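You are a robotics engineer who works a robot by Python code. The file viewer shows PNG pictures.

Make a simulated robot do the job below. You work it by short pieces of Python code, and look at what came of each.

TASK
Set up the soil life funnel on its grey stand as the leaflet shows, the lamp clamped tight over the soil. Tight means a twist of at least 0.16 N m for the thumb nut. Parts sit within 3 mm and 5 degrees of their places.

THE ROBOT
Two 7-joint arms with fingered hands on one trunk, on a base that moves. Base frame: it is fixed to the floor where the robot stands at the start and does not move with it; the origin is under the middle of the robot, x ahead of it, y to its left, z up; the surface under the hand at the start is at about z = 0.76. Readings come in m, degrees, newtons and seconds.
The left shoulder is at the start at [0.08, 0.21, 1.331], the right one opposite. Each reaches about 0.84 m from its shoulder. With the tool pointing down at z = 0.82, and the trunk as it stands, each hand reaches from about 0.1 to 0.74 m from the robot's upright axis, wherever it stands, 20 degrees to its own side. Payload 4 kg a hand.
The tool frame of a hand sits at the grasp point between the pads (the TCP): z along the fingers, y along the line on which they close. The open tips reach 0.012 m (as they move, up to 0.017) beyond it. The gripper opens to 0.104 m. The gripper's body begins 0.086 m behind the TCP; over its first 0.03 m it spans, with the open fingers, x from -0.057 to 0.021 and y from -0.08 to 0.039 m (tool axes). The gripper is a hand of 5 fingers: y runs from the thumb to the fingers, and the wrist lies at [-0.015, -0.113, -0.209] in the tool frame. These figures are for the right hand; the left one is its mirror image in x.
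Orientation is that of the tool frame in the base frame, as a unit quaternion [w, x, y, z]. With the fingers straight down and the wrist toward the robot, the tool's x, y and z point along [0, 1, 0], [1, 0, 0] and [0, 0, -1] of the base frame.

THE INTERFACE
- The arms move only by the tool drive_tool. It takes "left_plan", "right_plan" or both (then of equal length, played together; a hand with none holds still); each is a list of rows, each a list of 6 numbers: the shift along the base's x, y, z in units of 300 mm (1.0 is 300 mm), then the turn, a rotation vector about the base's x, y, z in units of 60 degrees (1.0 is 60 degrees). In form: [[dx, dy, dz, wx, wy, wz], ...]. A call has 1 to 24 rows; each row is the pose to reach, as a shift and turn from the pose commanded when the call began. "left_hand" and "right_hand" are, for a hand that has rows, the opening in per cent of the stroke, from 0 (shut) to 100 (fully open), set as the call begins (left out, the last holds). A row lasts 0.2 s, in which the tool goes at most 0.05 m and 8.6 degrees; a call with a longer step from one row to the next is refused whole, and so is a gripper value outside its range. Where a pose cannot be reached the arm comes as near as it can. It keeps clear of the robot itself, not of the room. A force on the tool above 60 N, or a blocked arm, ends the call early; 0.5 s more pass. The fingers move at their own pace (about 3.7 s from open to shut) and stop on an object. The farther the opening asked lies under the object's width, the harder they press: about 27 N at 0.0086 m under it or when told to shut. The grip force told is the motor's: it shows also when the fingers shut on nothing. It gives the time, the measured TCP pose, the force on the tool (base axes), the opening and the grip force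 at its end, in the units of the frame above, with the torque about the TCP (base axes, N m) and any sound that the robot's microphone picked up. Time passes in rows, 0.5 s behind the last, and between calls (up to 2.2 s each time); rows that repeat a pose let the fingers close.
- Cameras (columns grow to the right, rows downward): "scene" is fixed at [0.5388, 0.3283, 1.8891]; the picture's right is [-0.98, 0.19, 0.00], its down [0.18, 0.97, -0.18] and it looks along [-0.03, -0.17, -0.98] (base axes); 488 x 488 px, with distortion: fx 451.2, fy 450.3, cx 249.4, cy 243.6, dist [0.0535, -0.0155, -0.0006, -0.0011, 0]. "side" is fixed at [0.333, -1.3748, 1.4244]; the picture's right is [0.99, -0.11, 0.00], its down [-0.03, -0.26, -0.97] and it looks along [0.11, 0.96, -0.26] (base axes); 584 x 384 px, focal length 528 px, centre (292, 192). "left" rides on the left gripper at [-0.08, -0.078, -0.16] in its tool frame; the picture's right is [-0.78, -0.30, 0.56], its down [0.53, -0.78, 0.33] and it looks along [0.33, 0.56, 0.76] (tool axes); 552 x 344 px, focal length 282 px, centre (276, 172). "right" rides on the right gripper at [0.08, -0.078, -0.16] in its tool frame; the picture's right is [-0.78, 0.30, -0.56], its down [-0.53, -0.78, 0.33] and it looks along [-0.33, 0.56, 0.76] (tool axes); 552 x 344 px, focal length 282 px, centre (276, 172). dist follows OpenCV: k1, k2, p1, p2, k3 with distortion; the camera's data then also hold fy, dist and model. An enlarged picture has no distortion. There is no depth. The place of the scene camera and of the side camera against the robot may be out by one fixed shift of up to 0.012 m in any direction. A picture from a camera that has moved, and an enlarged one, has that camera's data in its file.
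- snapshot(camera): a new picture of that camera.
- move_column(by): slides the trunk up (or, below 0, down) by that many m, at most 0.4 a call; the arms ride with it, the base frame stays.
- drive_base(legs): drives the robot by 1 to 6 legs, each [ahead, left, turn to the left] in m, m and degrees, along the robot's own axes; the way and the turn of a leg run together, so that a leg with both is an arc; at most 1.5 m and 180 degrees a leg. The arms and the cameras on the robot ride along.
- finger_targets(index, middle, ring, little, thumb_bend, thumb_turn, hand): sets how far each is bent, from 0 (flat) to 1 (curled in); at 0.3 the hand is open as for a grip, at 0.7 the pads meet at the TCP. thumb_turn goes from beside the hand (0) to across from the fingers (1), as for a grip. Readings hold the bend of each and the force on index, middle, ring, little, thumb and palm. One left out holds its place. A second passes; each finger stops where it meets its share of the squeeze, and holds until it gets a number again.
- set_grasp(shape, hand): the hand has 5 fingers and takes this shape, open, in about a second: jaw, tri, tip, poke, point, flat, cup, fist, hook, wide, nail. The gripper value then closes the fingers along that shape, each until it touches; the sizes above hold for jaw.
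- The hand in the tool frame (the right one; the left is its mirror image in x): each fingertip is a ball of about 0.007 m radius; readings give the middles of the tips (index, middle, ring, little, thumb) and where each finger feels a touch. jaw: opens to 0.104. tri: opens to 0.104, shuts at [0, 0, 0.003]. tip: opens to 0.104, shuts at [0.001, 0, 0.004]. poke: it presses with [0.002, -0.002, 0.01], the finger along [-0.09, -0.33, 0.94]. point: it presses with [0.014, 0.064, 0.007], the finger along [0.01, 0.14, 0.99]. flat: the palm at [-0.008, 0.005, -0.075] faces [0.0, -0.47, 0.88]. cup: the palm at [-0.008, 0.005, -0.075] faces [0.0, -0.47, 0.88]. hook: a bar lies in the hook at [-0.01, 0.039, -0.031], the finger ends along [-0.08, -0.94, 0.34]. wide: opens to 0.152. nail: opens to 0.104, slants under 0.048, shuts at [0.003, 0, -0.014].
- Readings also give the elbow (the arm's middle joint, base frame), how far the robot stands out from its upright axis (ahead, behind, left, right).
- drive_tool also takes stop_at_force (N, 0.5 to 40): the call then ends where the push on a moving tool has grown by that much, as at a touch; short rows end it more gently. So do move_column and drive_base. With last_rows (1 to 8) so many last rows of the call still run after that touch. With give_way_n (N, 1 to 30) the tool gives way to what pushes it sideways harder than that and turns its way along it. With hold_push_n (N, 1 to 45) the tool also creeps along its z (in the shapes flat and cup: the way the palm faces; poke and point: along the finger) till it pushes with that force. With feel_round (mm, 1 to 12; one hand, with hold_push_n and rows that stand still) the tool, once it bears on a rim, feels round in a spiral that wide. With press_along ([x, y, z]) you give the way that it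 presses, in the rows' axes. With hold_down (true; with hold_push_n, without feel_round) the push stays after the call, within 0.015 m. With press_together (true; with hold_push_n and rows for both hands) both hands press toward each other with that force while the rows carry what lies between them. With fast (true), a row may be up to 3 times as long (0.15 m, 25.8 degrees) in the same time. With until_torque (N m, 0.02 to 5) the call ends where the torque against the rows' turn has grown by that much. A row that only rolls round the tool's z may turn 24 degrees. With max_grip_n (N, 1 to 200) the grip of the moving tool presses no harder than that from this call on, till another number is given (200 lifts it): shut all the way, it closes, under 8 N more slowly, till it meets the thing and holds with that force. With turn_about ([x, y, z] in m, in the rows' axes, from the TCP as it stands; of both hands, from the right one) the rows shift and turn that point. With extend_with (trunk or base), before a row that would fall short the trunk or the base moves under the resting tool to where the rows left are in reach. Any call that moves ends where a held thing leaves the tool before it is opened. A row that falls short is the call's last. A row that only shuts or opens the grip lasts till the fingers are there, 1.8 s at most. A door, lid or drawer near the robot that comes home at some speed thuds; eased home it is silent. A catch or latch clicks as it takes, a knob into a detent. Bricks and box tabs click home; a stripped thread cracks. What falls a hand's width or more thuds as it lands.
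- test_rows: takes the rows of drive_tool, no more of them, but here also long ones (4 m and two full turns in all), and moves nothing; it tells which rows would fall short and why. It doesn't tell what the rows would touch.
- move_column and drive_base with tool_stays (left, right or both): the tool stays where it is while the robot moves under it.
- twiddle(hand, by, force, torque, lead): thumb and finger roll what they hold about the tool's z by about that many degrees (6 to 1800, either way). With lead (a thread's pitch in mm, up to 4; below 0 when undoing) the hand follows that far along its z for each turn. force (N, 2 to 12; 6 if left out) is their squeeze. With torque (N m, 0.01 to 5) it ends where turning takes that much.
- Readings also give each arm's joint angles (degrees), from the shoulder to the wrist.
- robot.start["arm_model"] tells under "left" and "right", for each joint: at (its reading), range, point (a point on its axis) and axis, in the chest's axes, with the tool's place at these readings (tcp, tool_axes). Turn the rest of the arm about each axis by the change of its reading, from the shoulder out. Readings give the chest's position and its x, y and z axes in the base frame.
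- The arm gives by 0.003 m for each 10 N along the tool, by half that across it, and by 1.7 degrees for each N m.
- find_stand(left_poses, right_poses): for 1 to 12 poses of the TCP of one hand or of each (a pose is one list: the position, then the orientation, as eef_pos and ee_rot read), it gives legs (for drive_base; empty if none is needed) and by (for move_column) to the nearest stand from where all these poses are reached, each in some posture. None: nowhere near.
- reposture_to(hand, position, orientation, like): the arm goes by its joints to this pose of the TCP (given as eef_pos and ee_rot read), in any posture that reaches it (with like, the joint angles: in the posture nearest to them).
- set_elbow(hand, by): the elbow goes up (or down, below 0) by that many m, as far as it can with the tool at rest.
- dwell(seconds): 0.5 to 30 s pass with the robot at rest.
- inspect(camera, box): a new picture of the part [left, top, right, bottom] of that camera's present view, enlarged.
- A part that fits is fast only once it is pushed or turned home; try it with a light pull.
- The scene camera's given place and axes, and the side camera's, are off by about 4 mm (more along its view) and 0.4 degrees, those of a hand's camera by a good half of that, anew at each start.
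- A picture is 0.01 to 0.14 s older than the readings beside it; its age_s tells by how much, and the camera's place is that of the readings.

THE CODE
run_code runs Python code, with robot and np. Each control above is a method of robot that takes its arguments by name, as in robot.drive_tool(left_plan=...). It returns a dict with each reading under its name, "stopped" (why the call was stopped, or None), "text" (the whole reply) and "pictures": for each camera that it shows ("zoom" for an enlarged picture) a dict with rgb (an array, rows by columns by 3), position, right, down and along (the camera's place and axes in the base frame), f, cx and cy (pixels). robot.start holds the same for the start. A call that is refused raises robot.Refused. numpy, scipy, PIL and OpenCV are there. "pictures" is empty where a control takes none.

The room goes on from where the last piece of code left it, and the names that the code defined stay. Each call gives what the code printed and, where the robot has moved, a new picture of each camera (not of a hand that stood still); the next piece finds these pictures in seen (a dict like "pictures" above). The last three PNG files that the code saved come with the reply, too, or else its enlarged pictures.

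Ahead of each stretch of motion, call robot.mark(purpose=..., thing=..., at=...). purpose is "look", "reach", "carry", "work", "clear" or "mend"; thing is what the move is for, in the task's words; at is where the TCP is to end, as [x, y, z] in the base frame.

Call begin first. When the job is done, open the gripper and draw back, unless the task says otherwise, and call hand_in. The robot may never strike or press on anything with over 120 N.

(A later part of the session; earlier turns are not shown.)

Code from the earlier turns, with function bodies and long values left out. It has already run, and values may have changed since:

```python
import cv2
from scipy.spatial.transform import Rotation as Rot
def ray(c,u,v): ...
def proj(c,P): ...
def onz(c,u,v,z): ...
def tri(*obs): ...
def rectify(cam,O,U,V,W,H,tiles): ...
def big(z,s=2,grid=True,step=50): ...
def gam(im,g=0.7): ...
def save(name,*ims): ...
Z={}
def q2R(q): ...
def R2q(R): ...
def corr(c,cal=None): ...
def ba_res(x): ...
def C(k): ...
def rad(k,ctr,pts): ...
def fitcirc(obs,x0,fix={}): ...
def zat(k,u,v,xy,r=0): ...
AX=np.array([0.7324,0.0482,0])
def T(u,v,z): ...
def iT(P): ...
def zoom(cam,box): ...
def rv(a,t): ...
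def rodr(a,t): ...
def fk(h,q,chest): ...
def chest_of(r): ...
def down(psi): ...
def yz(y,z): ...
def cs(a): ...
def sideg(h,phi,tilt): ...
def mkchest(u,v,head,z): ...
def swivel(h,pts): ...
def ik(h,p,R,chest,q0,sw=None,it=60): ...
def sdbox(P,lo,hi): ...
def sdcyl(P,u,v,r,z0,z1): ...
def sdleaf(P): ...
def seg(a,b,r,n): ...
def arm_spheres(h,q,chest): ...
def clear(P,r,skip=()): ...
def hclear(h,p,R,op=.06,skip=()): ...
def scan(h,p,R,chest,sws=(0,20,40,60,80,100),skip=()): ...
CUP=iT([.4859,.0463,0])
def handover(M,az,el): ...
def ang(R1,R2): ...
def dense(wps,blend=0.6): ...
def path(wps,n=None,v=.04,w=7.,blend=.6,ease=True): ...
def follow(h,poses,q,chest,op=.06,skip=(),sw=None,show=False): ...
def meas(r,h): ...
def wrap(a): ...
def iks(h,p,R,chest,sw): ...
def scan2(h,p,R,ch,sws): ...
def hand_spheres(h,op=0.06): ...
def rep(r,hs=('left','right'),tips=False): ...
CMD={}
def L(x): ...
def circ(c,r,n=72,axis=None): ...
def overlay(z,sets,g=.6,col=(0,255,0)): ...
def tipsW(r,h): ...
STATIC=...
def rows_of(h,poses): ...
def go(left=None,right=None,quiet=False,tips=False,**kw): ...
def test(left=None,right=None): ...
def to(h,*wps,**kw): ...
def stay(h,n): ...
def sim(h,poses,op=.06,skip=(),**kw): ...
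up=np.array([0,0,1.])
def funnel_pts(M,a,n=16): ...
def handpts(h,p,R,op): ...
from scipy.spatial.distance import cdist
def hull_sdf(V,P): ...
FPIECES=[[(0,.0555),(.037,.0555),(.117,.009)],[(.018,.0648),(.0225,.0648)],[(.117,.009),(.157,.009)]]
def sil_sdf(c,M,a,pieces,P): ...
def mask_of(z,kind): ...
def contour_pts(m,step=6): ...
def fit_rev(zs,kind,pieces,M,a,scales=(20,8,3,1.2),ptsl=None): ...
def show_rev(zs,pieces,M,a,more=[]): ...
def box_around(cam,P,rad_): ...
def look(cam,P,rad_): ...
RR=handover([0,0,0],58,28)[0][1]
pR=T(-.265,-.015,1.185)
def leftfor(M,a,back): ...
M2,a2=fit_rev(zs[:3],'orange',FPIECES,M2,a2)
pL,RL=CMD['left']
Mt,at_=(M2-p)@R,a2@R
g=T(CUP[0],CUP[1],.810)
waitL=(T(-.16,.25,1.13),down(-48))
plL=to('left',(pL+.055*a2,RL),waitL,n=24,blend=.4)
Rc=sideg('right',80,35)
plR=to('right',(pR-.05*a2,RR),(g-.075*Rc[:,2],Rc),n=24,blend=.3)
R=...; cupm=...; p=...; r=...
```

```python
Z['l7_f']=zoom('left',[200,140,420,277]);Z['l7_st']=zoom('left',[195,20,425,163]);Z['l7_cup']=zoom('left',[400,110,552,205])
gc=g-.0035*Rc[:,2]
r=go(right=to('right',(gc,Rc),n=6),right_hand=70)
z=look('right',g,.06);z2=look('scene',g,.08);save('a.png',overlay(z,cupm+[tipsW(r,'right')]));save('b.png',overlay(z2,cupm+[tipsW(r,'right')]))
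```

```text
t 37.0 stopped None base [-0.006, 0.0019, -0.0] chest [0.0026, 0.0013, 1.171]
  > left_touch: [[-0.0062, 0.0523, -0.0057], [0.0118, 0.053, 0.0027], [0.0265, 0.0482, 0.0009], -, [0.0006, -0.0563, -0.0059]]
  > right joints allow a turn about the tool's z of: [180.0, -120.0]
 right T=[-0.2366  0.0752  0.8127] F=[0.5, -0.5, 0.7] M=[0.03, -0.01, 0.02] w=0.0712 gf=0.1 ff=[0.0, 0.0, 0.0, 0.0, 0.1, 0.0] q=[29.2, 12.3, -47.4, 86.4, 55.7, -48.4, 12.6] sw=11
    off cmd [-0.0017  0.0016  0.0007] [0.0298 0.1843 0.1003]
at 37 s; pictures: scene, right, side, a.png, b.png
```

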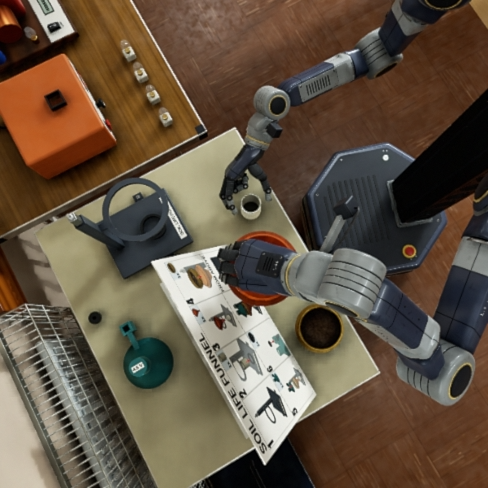

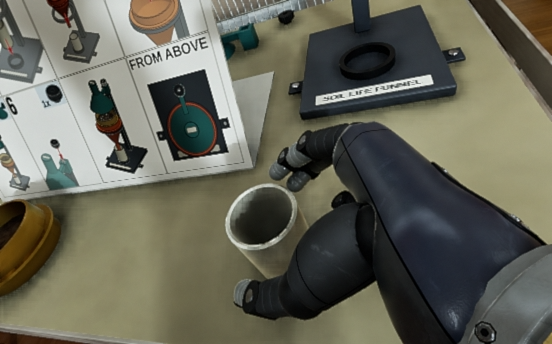

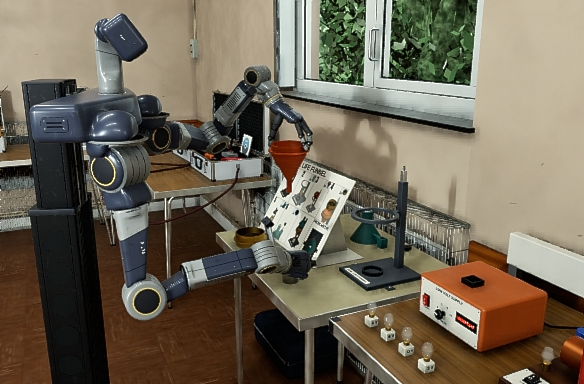

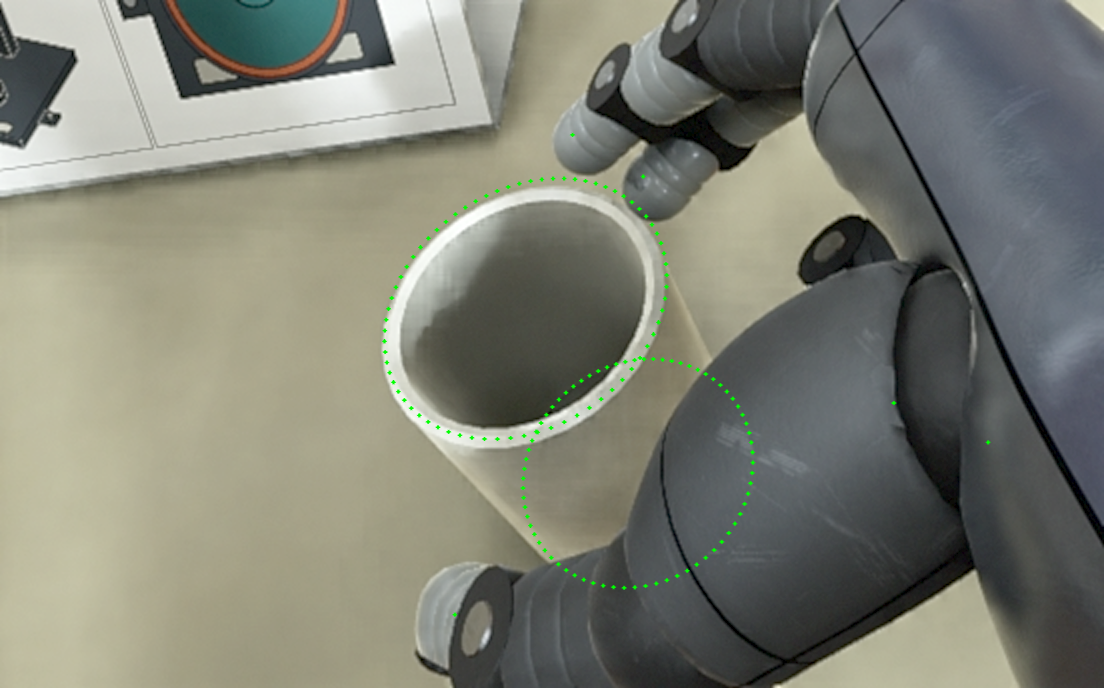

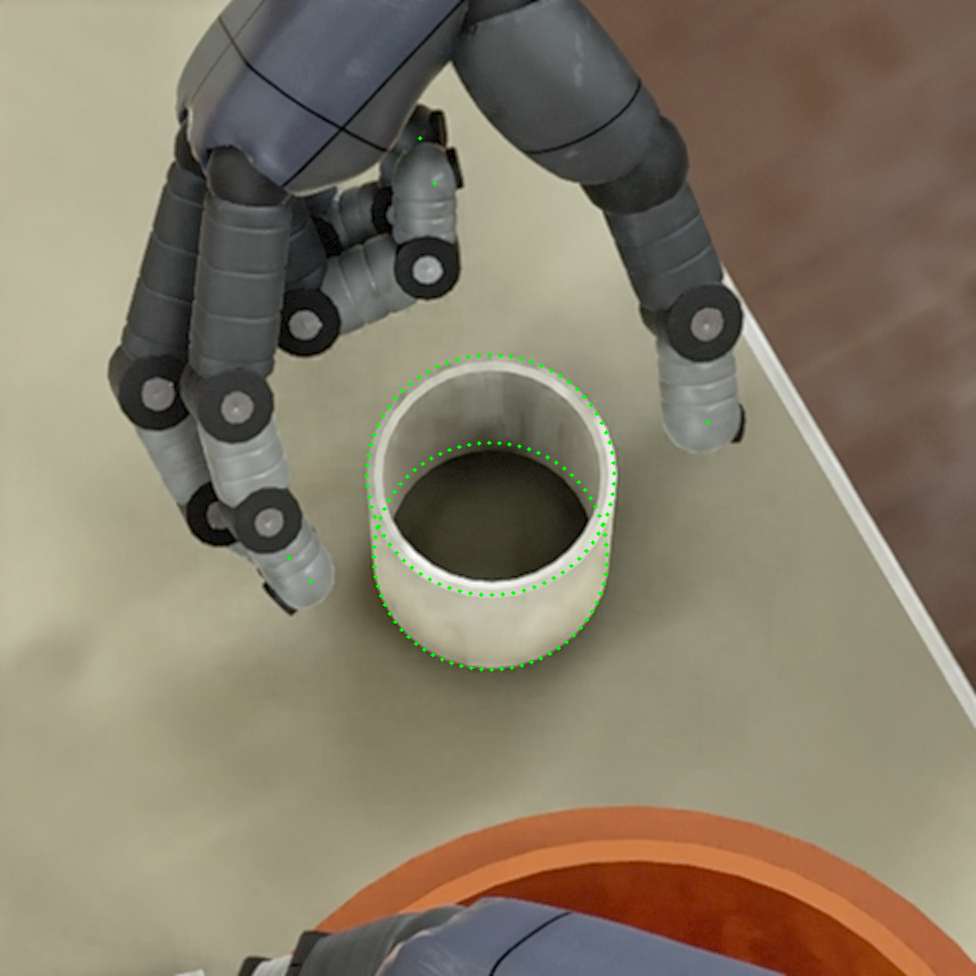

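```python
r=go(right=stay('right',1),right_hand=25,max_grip_n=10,tips=True)
z=look('right',g,.06);z2=look('scene',g,.08);save('a.png',overlay(z,cupm+[tipsW(r,'right')]));save('b.png',overlay(z2,cupm+[tipsW(r,'right')]))
print(r['left_finger_force'],r['left_finger forces'])
```

```text
t 38.5 stopped None base [-0.006, 0.0019, -0.0] chest [0.0026, 0.0013, 1.171]
  > left_mean force: [-0.19, 0.05, -0.79]
  > left_touch: [[-0.006, 0.0527, -0.0057], [0.0107, 0.0538, 0.0032], [0.0256, 0.0474, 0.0009], -, [-0.0005, -0.0572, -0.0066]]
  > right_mean force: [0.07, 0.08, 0.1]
  > right_touch: [[0.0085, 0.0251, 0.0026], [-0.008, 0.0239, 0.0036], -, -, [0.0004, -0.0244, 0.0019]]
  > right joints allow a turn about the tool's z of: [180.0, -120.0]
 right T=[-0.2365  0.075   0.8129] F=[-0.1, 0.2, -0.2] M=[-0.01, 0.02, 0.01] w=0.0444 gf=10.1 ff=[4.6, 4.9, 0.0, 0.0, 9.6, 0.1] q=[29.2, 12.2, -47.4, 86.4, 55.6, -48.5, 12.6] sw=11
    off cmd [-0.0017  0.0014  0.0009] [0.0298 0.1843 0.1003]
    bend [0.53, 0.54, 0.99, 1.0, 0.52, 1.0] tips [[0.0089, 0.0284, 0.0042], [-0.0089, 0.0283, 0.0044], [-0.0243, -0.007, -0.0599], [-0.0353, -0.0076, -0.066], [0.0002, -0.0303, 0.0036]]
15.2 [10.8, 2.0, 2.6, 0.1, 15.7, 0.1]
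at 39 s; pictures: scene, right, side, a.png, b.png
```

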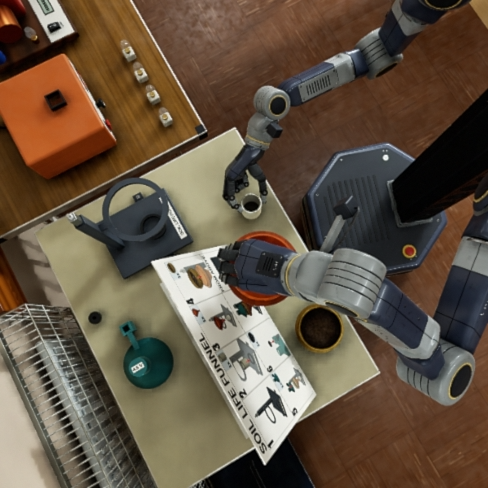

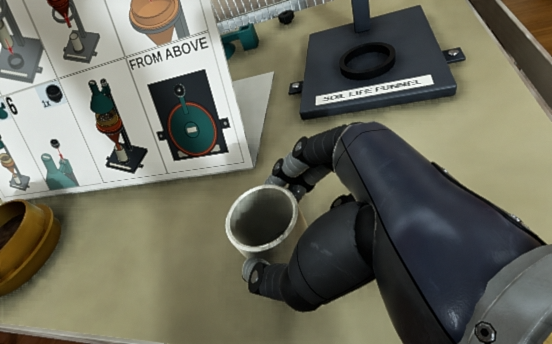

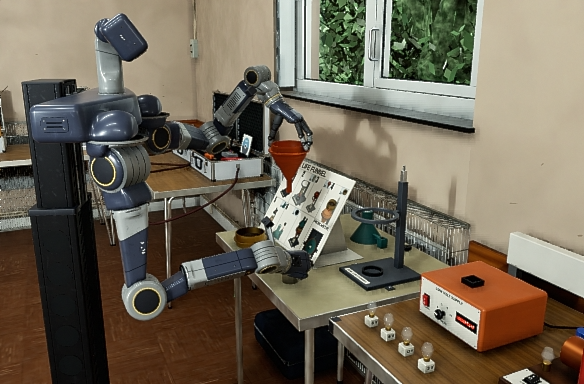

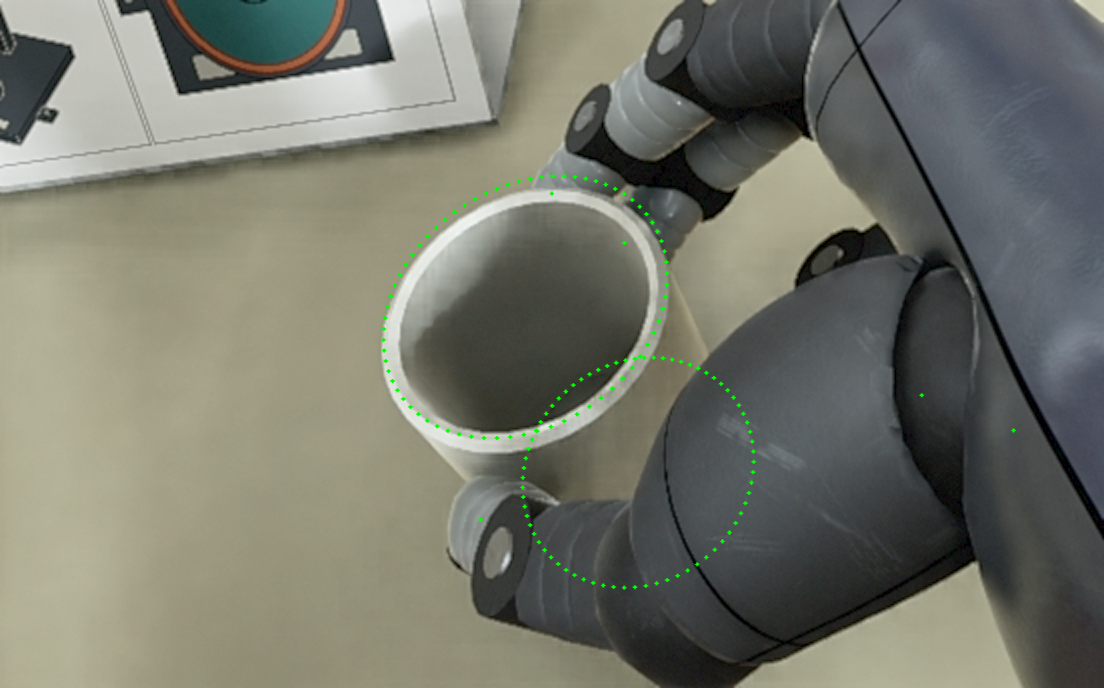

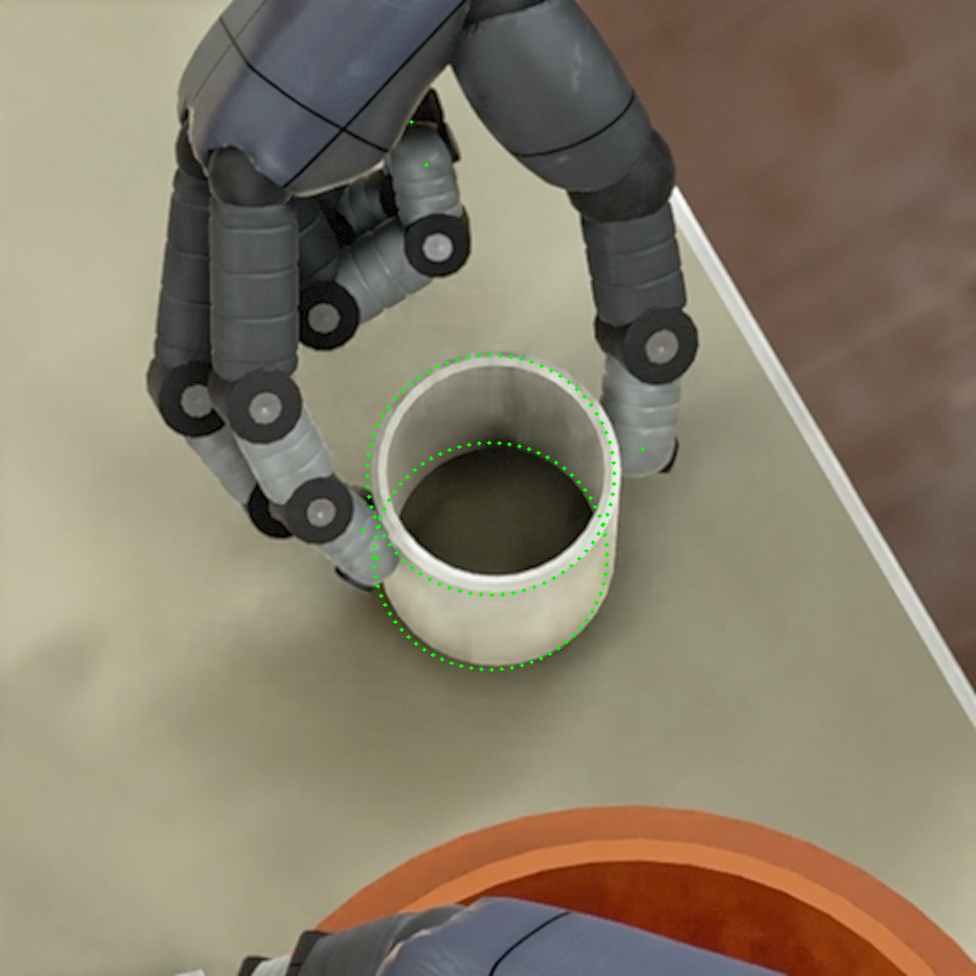

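```python
Rc2=sideg('right',47,35)
over=T(0,0,.810+.030)-.0035*Rc2[:,2]
pl=to('right',(gc+.04*up,Rc),(over+.012*up,Rc2),(over,Rc2),v=.028,blend=.25)
sim('right',pl,.05,('cup0',));print([np.round(iT(p),3).tolist() for p,R in pl])
if test(right=pl):
    robot.mark(purpose='carry',thing='cup',at=L(over-.016*up))
    r=go(right=pl,tips=True)
    cupm=[circ(T(0,0,.856),.0243),circ(T(0,0,.79),.0243)]
    zs=[look(c,T(0,0,.815),.055) for c in('scene','side','left','right')]
    for n,z in zip('abc',zs):save(n+'.png',overlay(z,cupm+STATIC[2:4]))
```

```text
right n=13 q=[-4, 46, -31, 44, 17, -24, 73] sw=24 err=0.0000 dq=7 arm=('ring', 0.104) hand=('ring', 0.025) minq2=13 minq6=24 elbow=[-0.5054 -0.0989  0.9511]
[[-0.235, 0.074, 0.82], [-0.234, 0.073, 0.838], [-0.217, 0.068, 0.852], [-0.192, 0.06, 0.852], [-0.168, 0.052, 0.853], [-0.144, 0.044, 0.853], [-0.119, 0.036, 0.853], [-0.095, 0.028, 0.853], [-0.071, 0.02, 0.853], [-0.046, 0.012, 0.854], [-0.022, 0.004, 0.854], [-0.006, -0.001, 0.849], [-0.002, -0.002, 0.842]]
['every row is in reach']
t 41.5 stopped None base [-0.006, 0.0019, -0.0] chest [0.003, 0.0018, 1.171]
  > left_touch: [[-0.0064, 0.0548, -0.0077], [0.011, 0.0543, 0.0027], [0.0256, 0.0502, 0.0015], -, [-0.0001, -0.0555, -0.0048]]
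  > right_touch: [[0.0077, 0.0239, 0.0026], [-0.008, 0.0238, 0.0059], -, -, [0.0008, -0.0253, 0.0026]]
  > right joints allow a turn about the tool's z of: [70.0, -20.0]
 right T=[-0.0015 -0.0031  0.841 ] F=[0.7, -0.8, -0.6] M=[0.01, 0.0, 0.0] w=0.0435 gf=9.6 ff=[4.4, 4.3, 0.1, 0.0, 8.9, 0.1] q=[-3.2, 45.6, -31.6, 45.7, 17.6, -24.3, 72.4] sw=24
    off cmd [ 0.0005 -0.001  -0.001 ] [0.2495 0.3091 0.2233]
    bend [0.53, 0.53, 1.0, 1.0, 0.52, 1.0] tips [[0.0087, 0.0299, 0.0038], [-0.0096, 0.0292, 0.0037], [-0.0254, -0.0052, -0.066], [-0.0375, -0.005, -0.0704], [0.0002, -0.0303, 0.0036]]
at 42 s; pictures: scene, right, left, side, a.png, b.png, c.png
```

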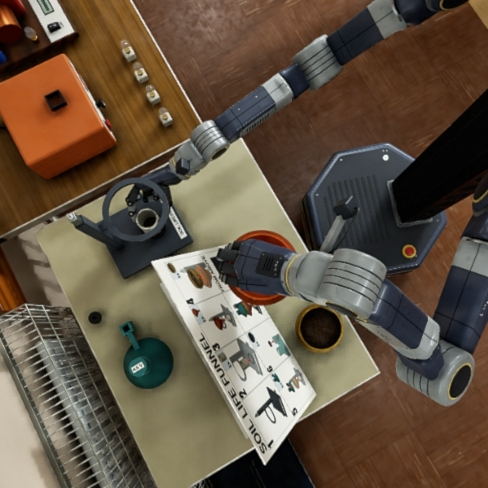

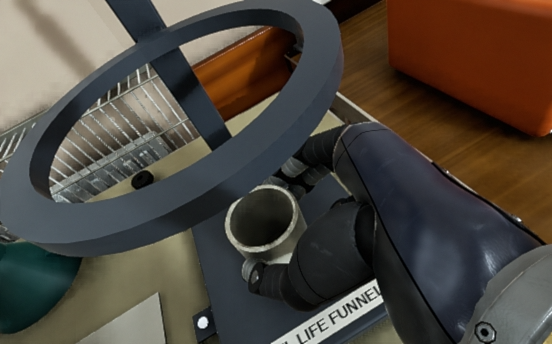

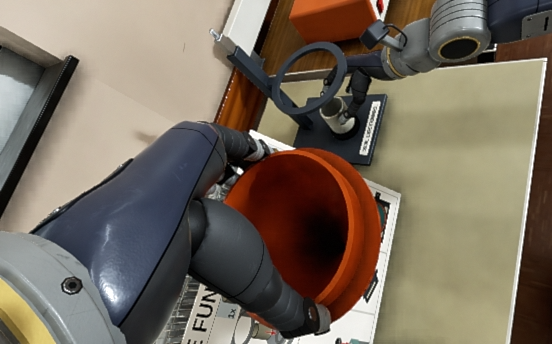

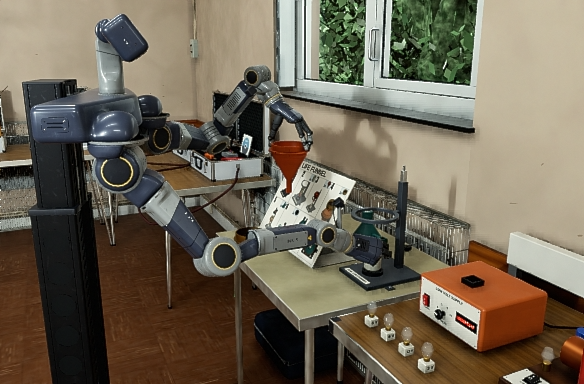

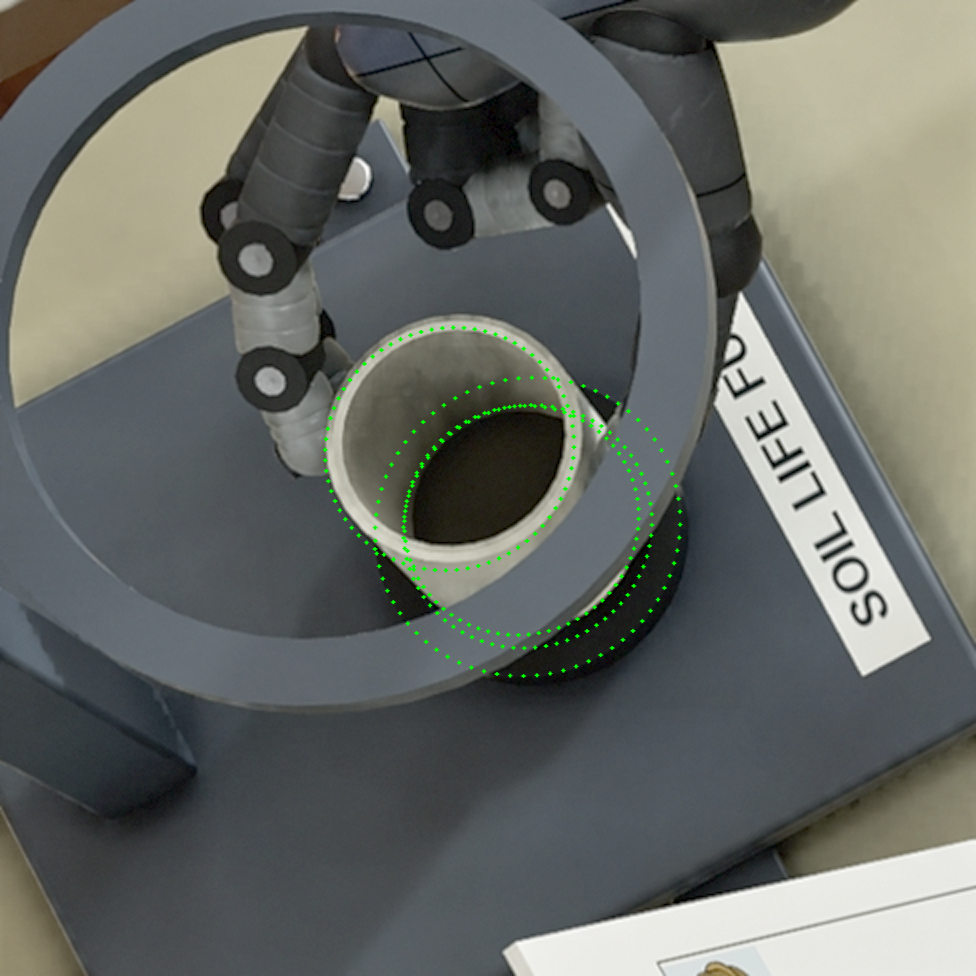

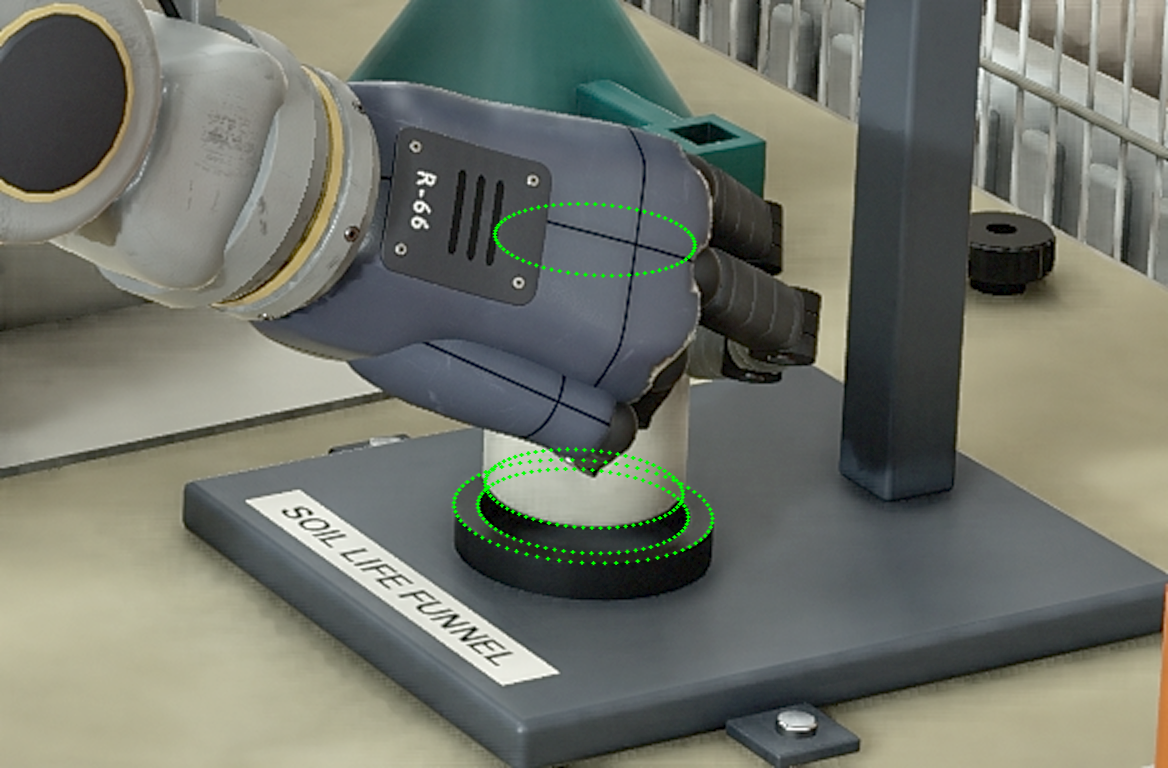

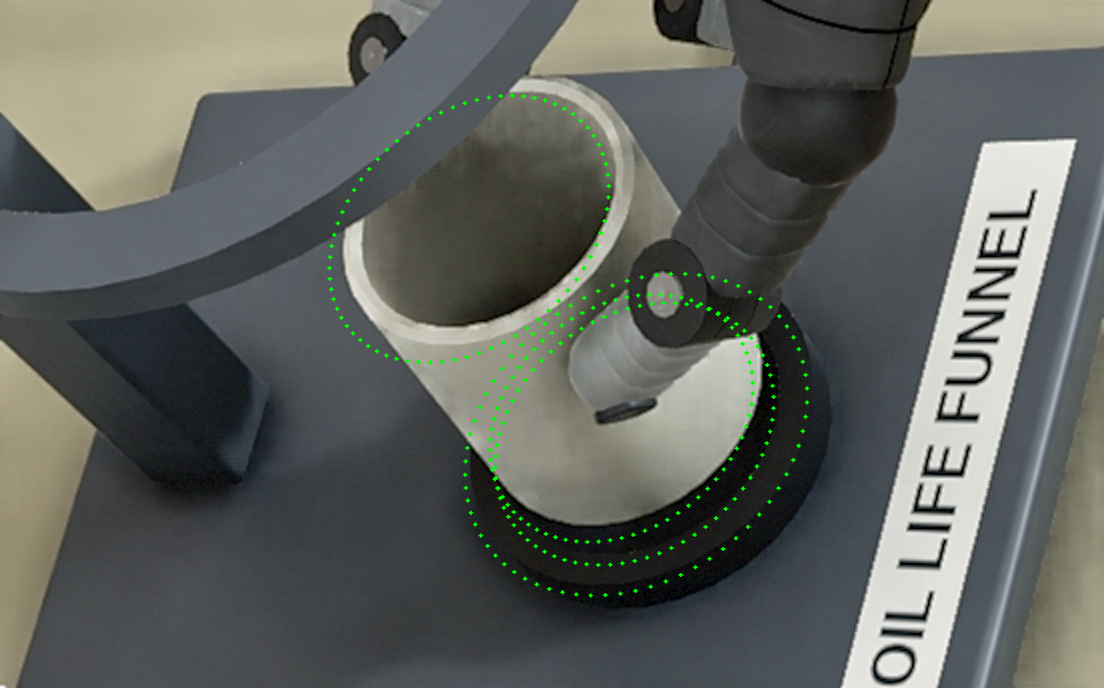

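```python
Z['sc8'],Z['sd8'],Z['l8'],Z['r8']=zs
print('top',iT(onz(C('sc8'),454.5/2,437.5/2,.856)))
f1=fitcirc({'sc8':[(600,603),(625,572),(577,619)],'sd8':[(484,487),(686,489),(585,527)]},[AX[0],AX[1],.79,.0245],{3:.0245});print(iT(f1[0][:3]),f1[1])
save('a.png',gam(big(look('scene',T(0,0,.79),.04)),.5))
Z['l8b']=look('left',T(0,0,.785),.045);save('b.png',gam(big(Z['l8b']),.4))
z=zoom('left',[200,140,420,277]);save('c.png',np.dstack([cv2.cvtColor(gam(big(Z['l7_f'])),cv2.COLOR_RGB2GRAY)]+[cv2.cvtColor(gam(big(z)),cv2.COLOR_RGB2GRAY)]*2))
```

```text
top [-0.0018 -0.0015  0.856 ]
[ 0.0001 -0.0001  0.7903] 2.3
at 42 s; pictures: a.png, b.png, c.png
```

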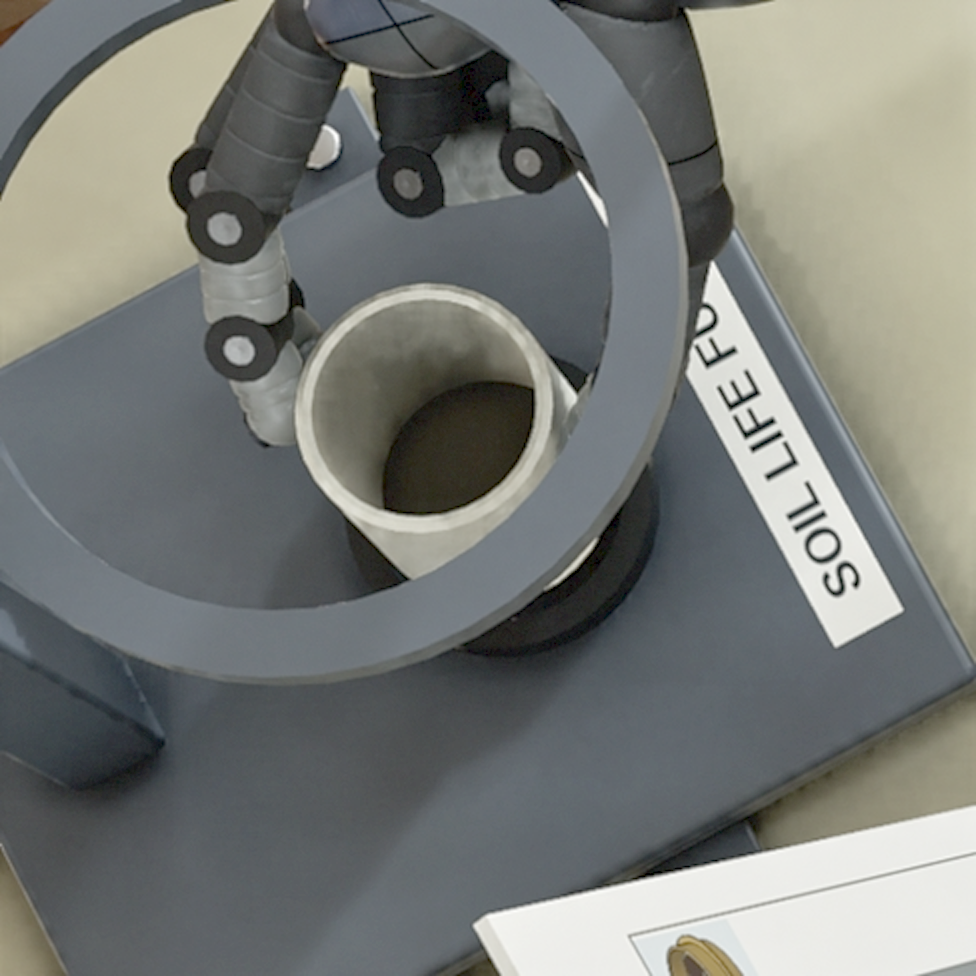

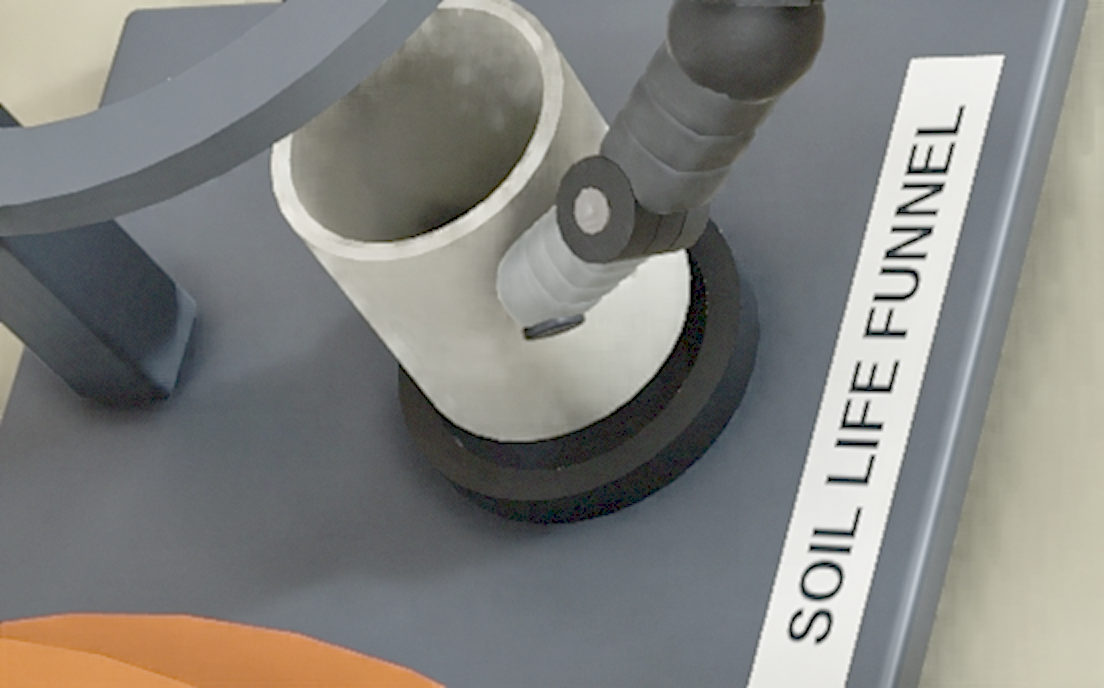

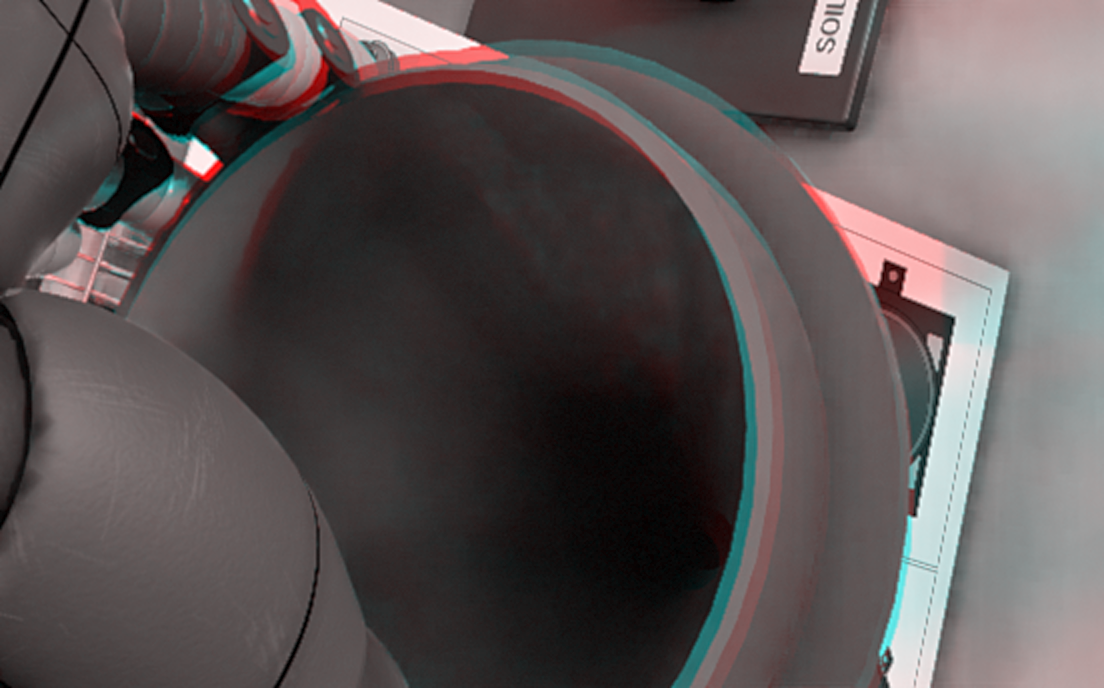

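```python
rep(r,('left',),True)
p,R=meas(r,'left');M=p+R@Mt;a=R@at_
zs=[look(c,M-.06*a,.11) for c in('scene','side')]
M,a=fit_rev(zs,'orange',FPIECES,M,a);print('in tool',(M-p)@R,a@R)
t=tipsW(r,'left')-M;print('depth',-t@a,'radial',np.linalg.norm(t-np.outer(t@a,a),axis=1))
show_rev(zs+[look('side',M,.06)],FPIECES,M,a)
```

```text
t 41.5 stopped None base [-0.006, 0.0019, -0.0] chest [0.003, 0.0018, 1.171]
  > left_touch: [[-0.0064, 0.0548, -0.0077], [0.011, 0.0543, 0.0027], [0.0256, 0.0502, 0.0015], -, [-0.0001, -0.0555, -0.0048]]
  > right_touch: [[0.0077, 0.0239, 0.0026], [-0.008, 0.0238, 0.0059], -, -, [0.0008, -0.0253, 0.0026]]
  > right joints allow a turn about the tool's z of: [70.0, -20.0]
 left T=[-0.159   0.2496  1.129 ] F=[-0.1, -0.6, -0.2] M=[-0.02, 0.03, 0.01] w=0.1107 gf=15.1 ff=[9.2, 2.9, 2.4, 0.0, 15.0, 0.1] q=[50.7, 84.0, -44.6, 94.0, 79.6, -99.0, 6.5] sw=51
    off cmd [ 0.001  -0.0004 -0.001 ] [0.201  0.1588 0.0129]
    bend [0.28, 0.3, 0.34, 0.35, 0.38, 0.97] tips [[-0.005, 0.0609, 0.0018], [0.0113, 0.0598, 0.0032], [0.027, 0.0535, 0.0014], [0.0432, 0.0537, -0.0171], [0.0002, -0.0609, 0.0002]]
fit n [175, 249] rms 1.24 M [-0.1574  0.2523  1.1356] a [0.0169 0.0226 0.9996]
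in tool [ 0.0031 -0.001  -0.0066] [ 0.028  -0.01   -0.9996]
depth [ 0.0093  0.0102  0.0079 -0.011   0.0063] radial [0.0623 0.0613 0.0595 0.0677 0.0601]
at 42 s; pictures: a.png, b.png, c.png
```

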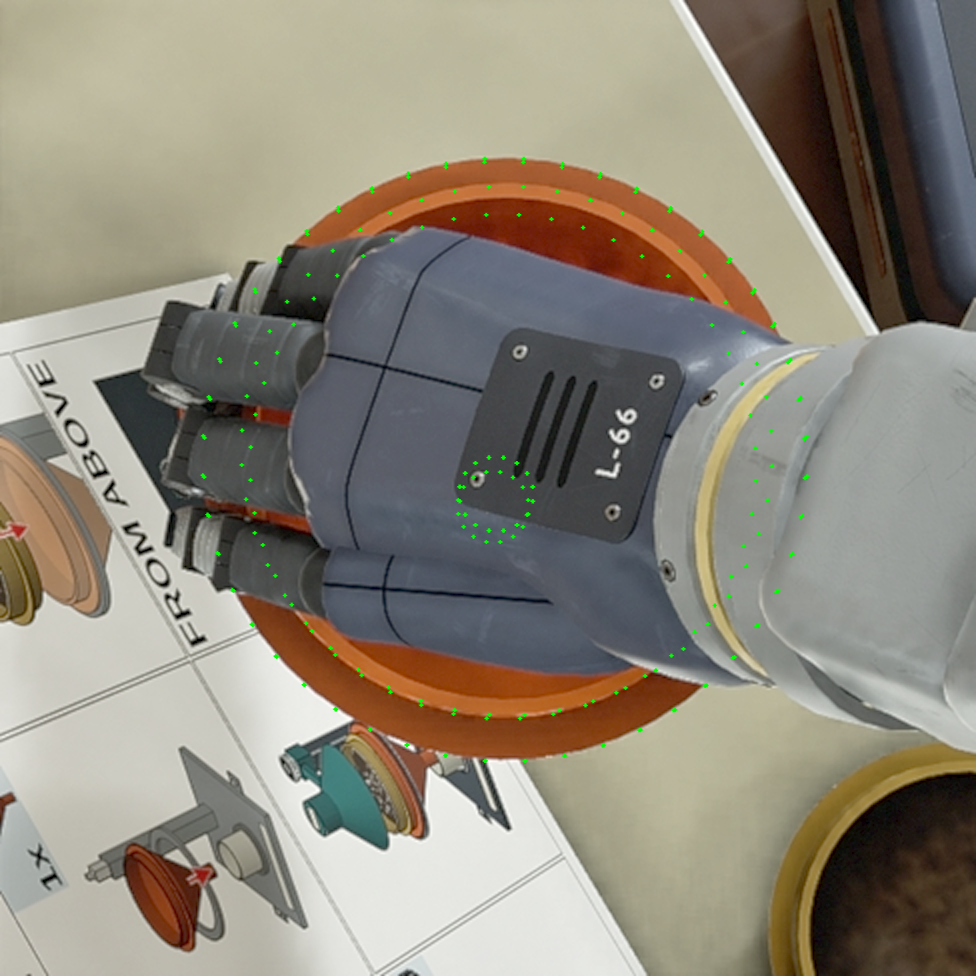

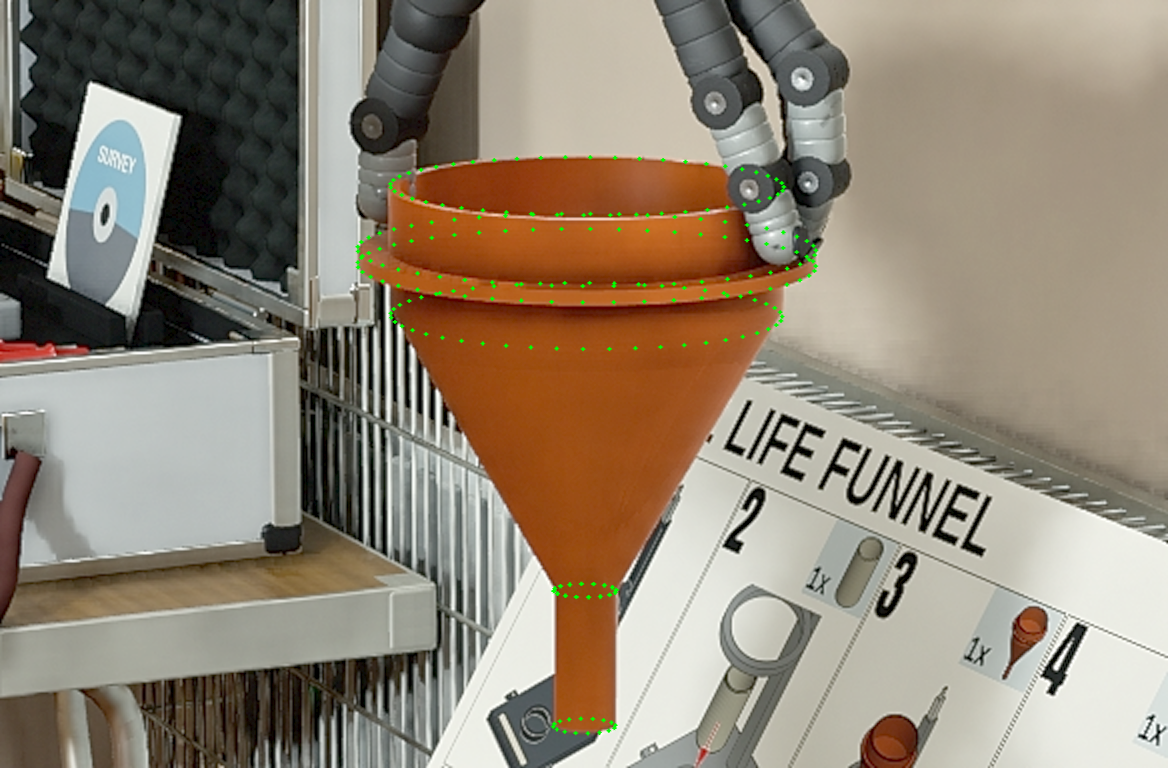

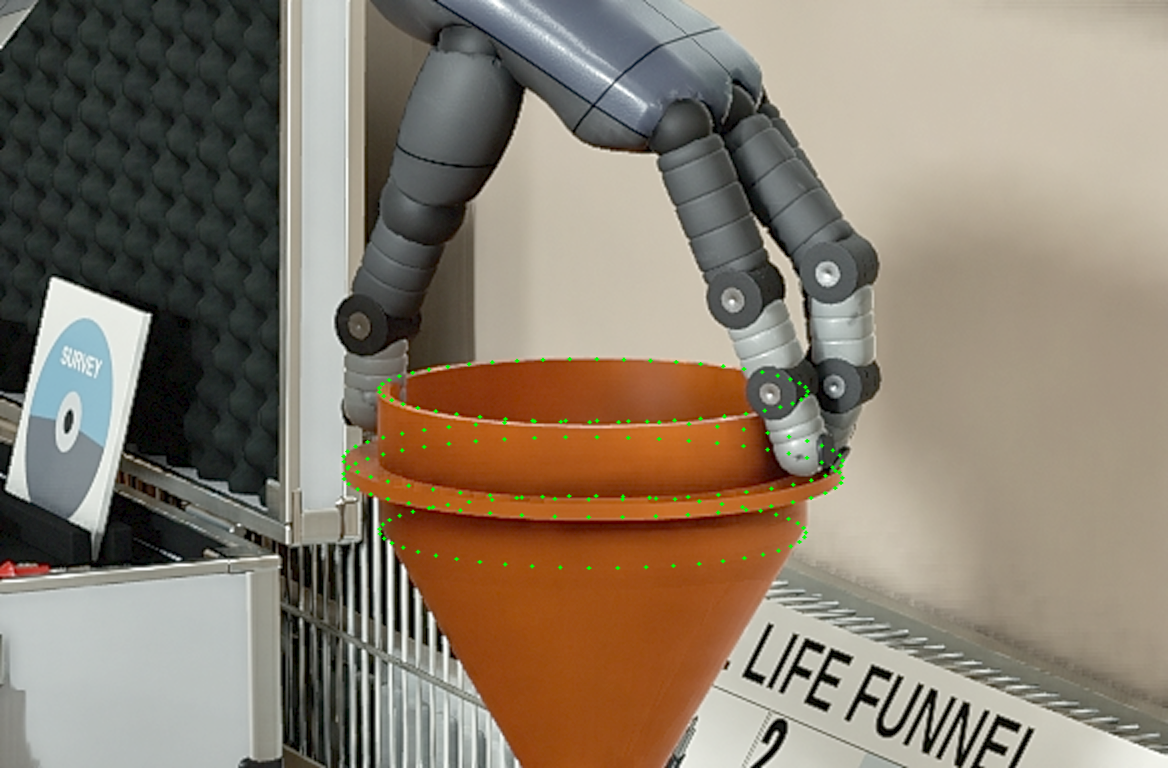

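```python
def align(h,P,a,Ptgt,yaw=0):
    p,R=CMD[h];a=a/np.linalg.norm(a);ax=np.cross(a,up);dR=Rot.from_rotvec([0,0,np.radians(yaw)]).as_matrix()@Rot.from_rotvec(ax/ max(np.linalg.norm(ax),1e-9)*np.arcsin(np.linalg.norm(ax))).as_matrix()
    return Ptgt+dR@(p-P),dR@R
B=T(.0001,-.0001,.7903);ac=T(-.0018,-.0015,.856)-B
w1=align('right',B,ac,T(0,0,.786));w2=(w1[0]-.015*up,w1[1])
pl=to('right',w1,n=2,ease=False)+path([w1,w2],n=7,ease=False)
r=go(right=pl,stop_at_force=3,tips=True)
cupm=[circ(T(0,0,.840),.0245),circ(T(0,0,.784),.0245)]
zs=[look(c,T(0,0,.80),.055) for c in('scene','side','left')]
for n,z in zip('abc',zs):save(n+'.png',overlay(z,cupm[:1],.5))
```

```text
t 44.1 stopped stopped in row 9 (right hand): the force on the tool changed by as much as was asked; the commanded pose now lies on the row's line, as far along as the tool got base [-0.006, 0.0019, -0.0] chest [0.0027, 0.0018, 1.1709]
  > left_touch: [[-0.006, 0.0544, -0.0068], [0.0115, 0.0543, 0.0029], [0.0259, 0.0501, 0.0007], -, [0.0001, -0.0561, -0.0055]]
  > right_touch: [[0.0077, 0.0247, 0.0031], [-0.0078, 0.0237, 0.0043], -, -, [-0.0005, -0.0249, 0.0025]]
  > right joints allow a turn about the tool's z of: [60.0, -10.0]
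  > stopped in row 9 (right hand): the force on the tool changed by as much as was asked; the commanded pose now lies on the row's line, as far along as the tool got
 right T=[ 0.0005 -0.0019  0.8256] F=[-0.3, 0.1, -0.2] M=[0.01, -0.05, -0.01] w=0.0435 gf=9.7 ff=[4.5, 4.4, 0.0, 0.0, 9.0, 0.0] q=[-5.2, 46.3, -30.7, 42.1, 14.7, -23.5, 73.9] sw=24
    off cmd [0. 0. 0.] [0. 0. 0.]
    bend [0.53, 0.53, 1.0, 1.0, 0.52, 1.0] tips [[0.0087, 0.0299, 0.0038], [-0.0073, 0.0286, 0.0049], [-0.0254, -0.0052, -0.066], [-0.0375, -0.005, -0.0704], [0.0009, -0.0296, 0.0026]]
at 44 s; pictures: scene, right, side, a.png, b.png, c.png
```

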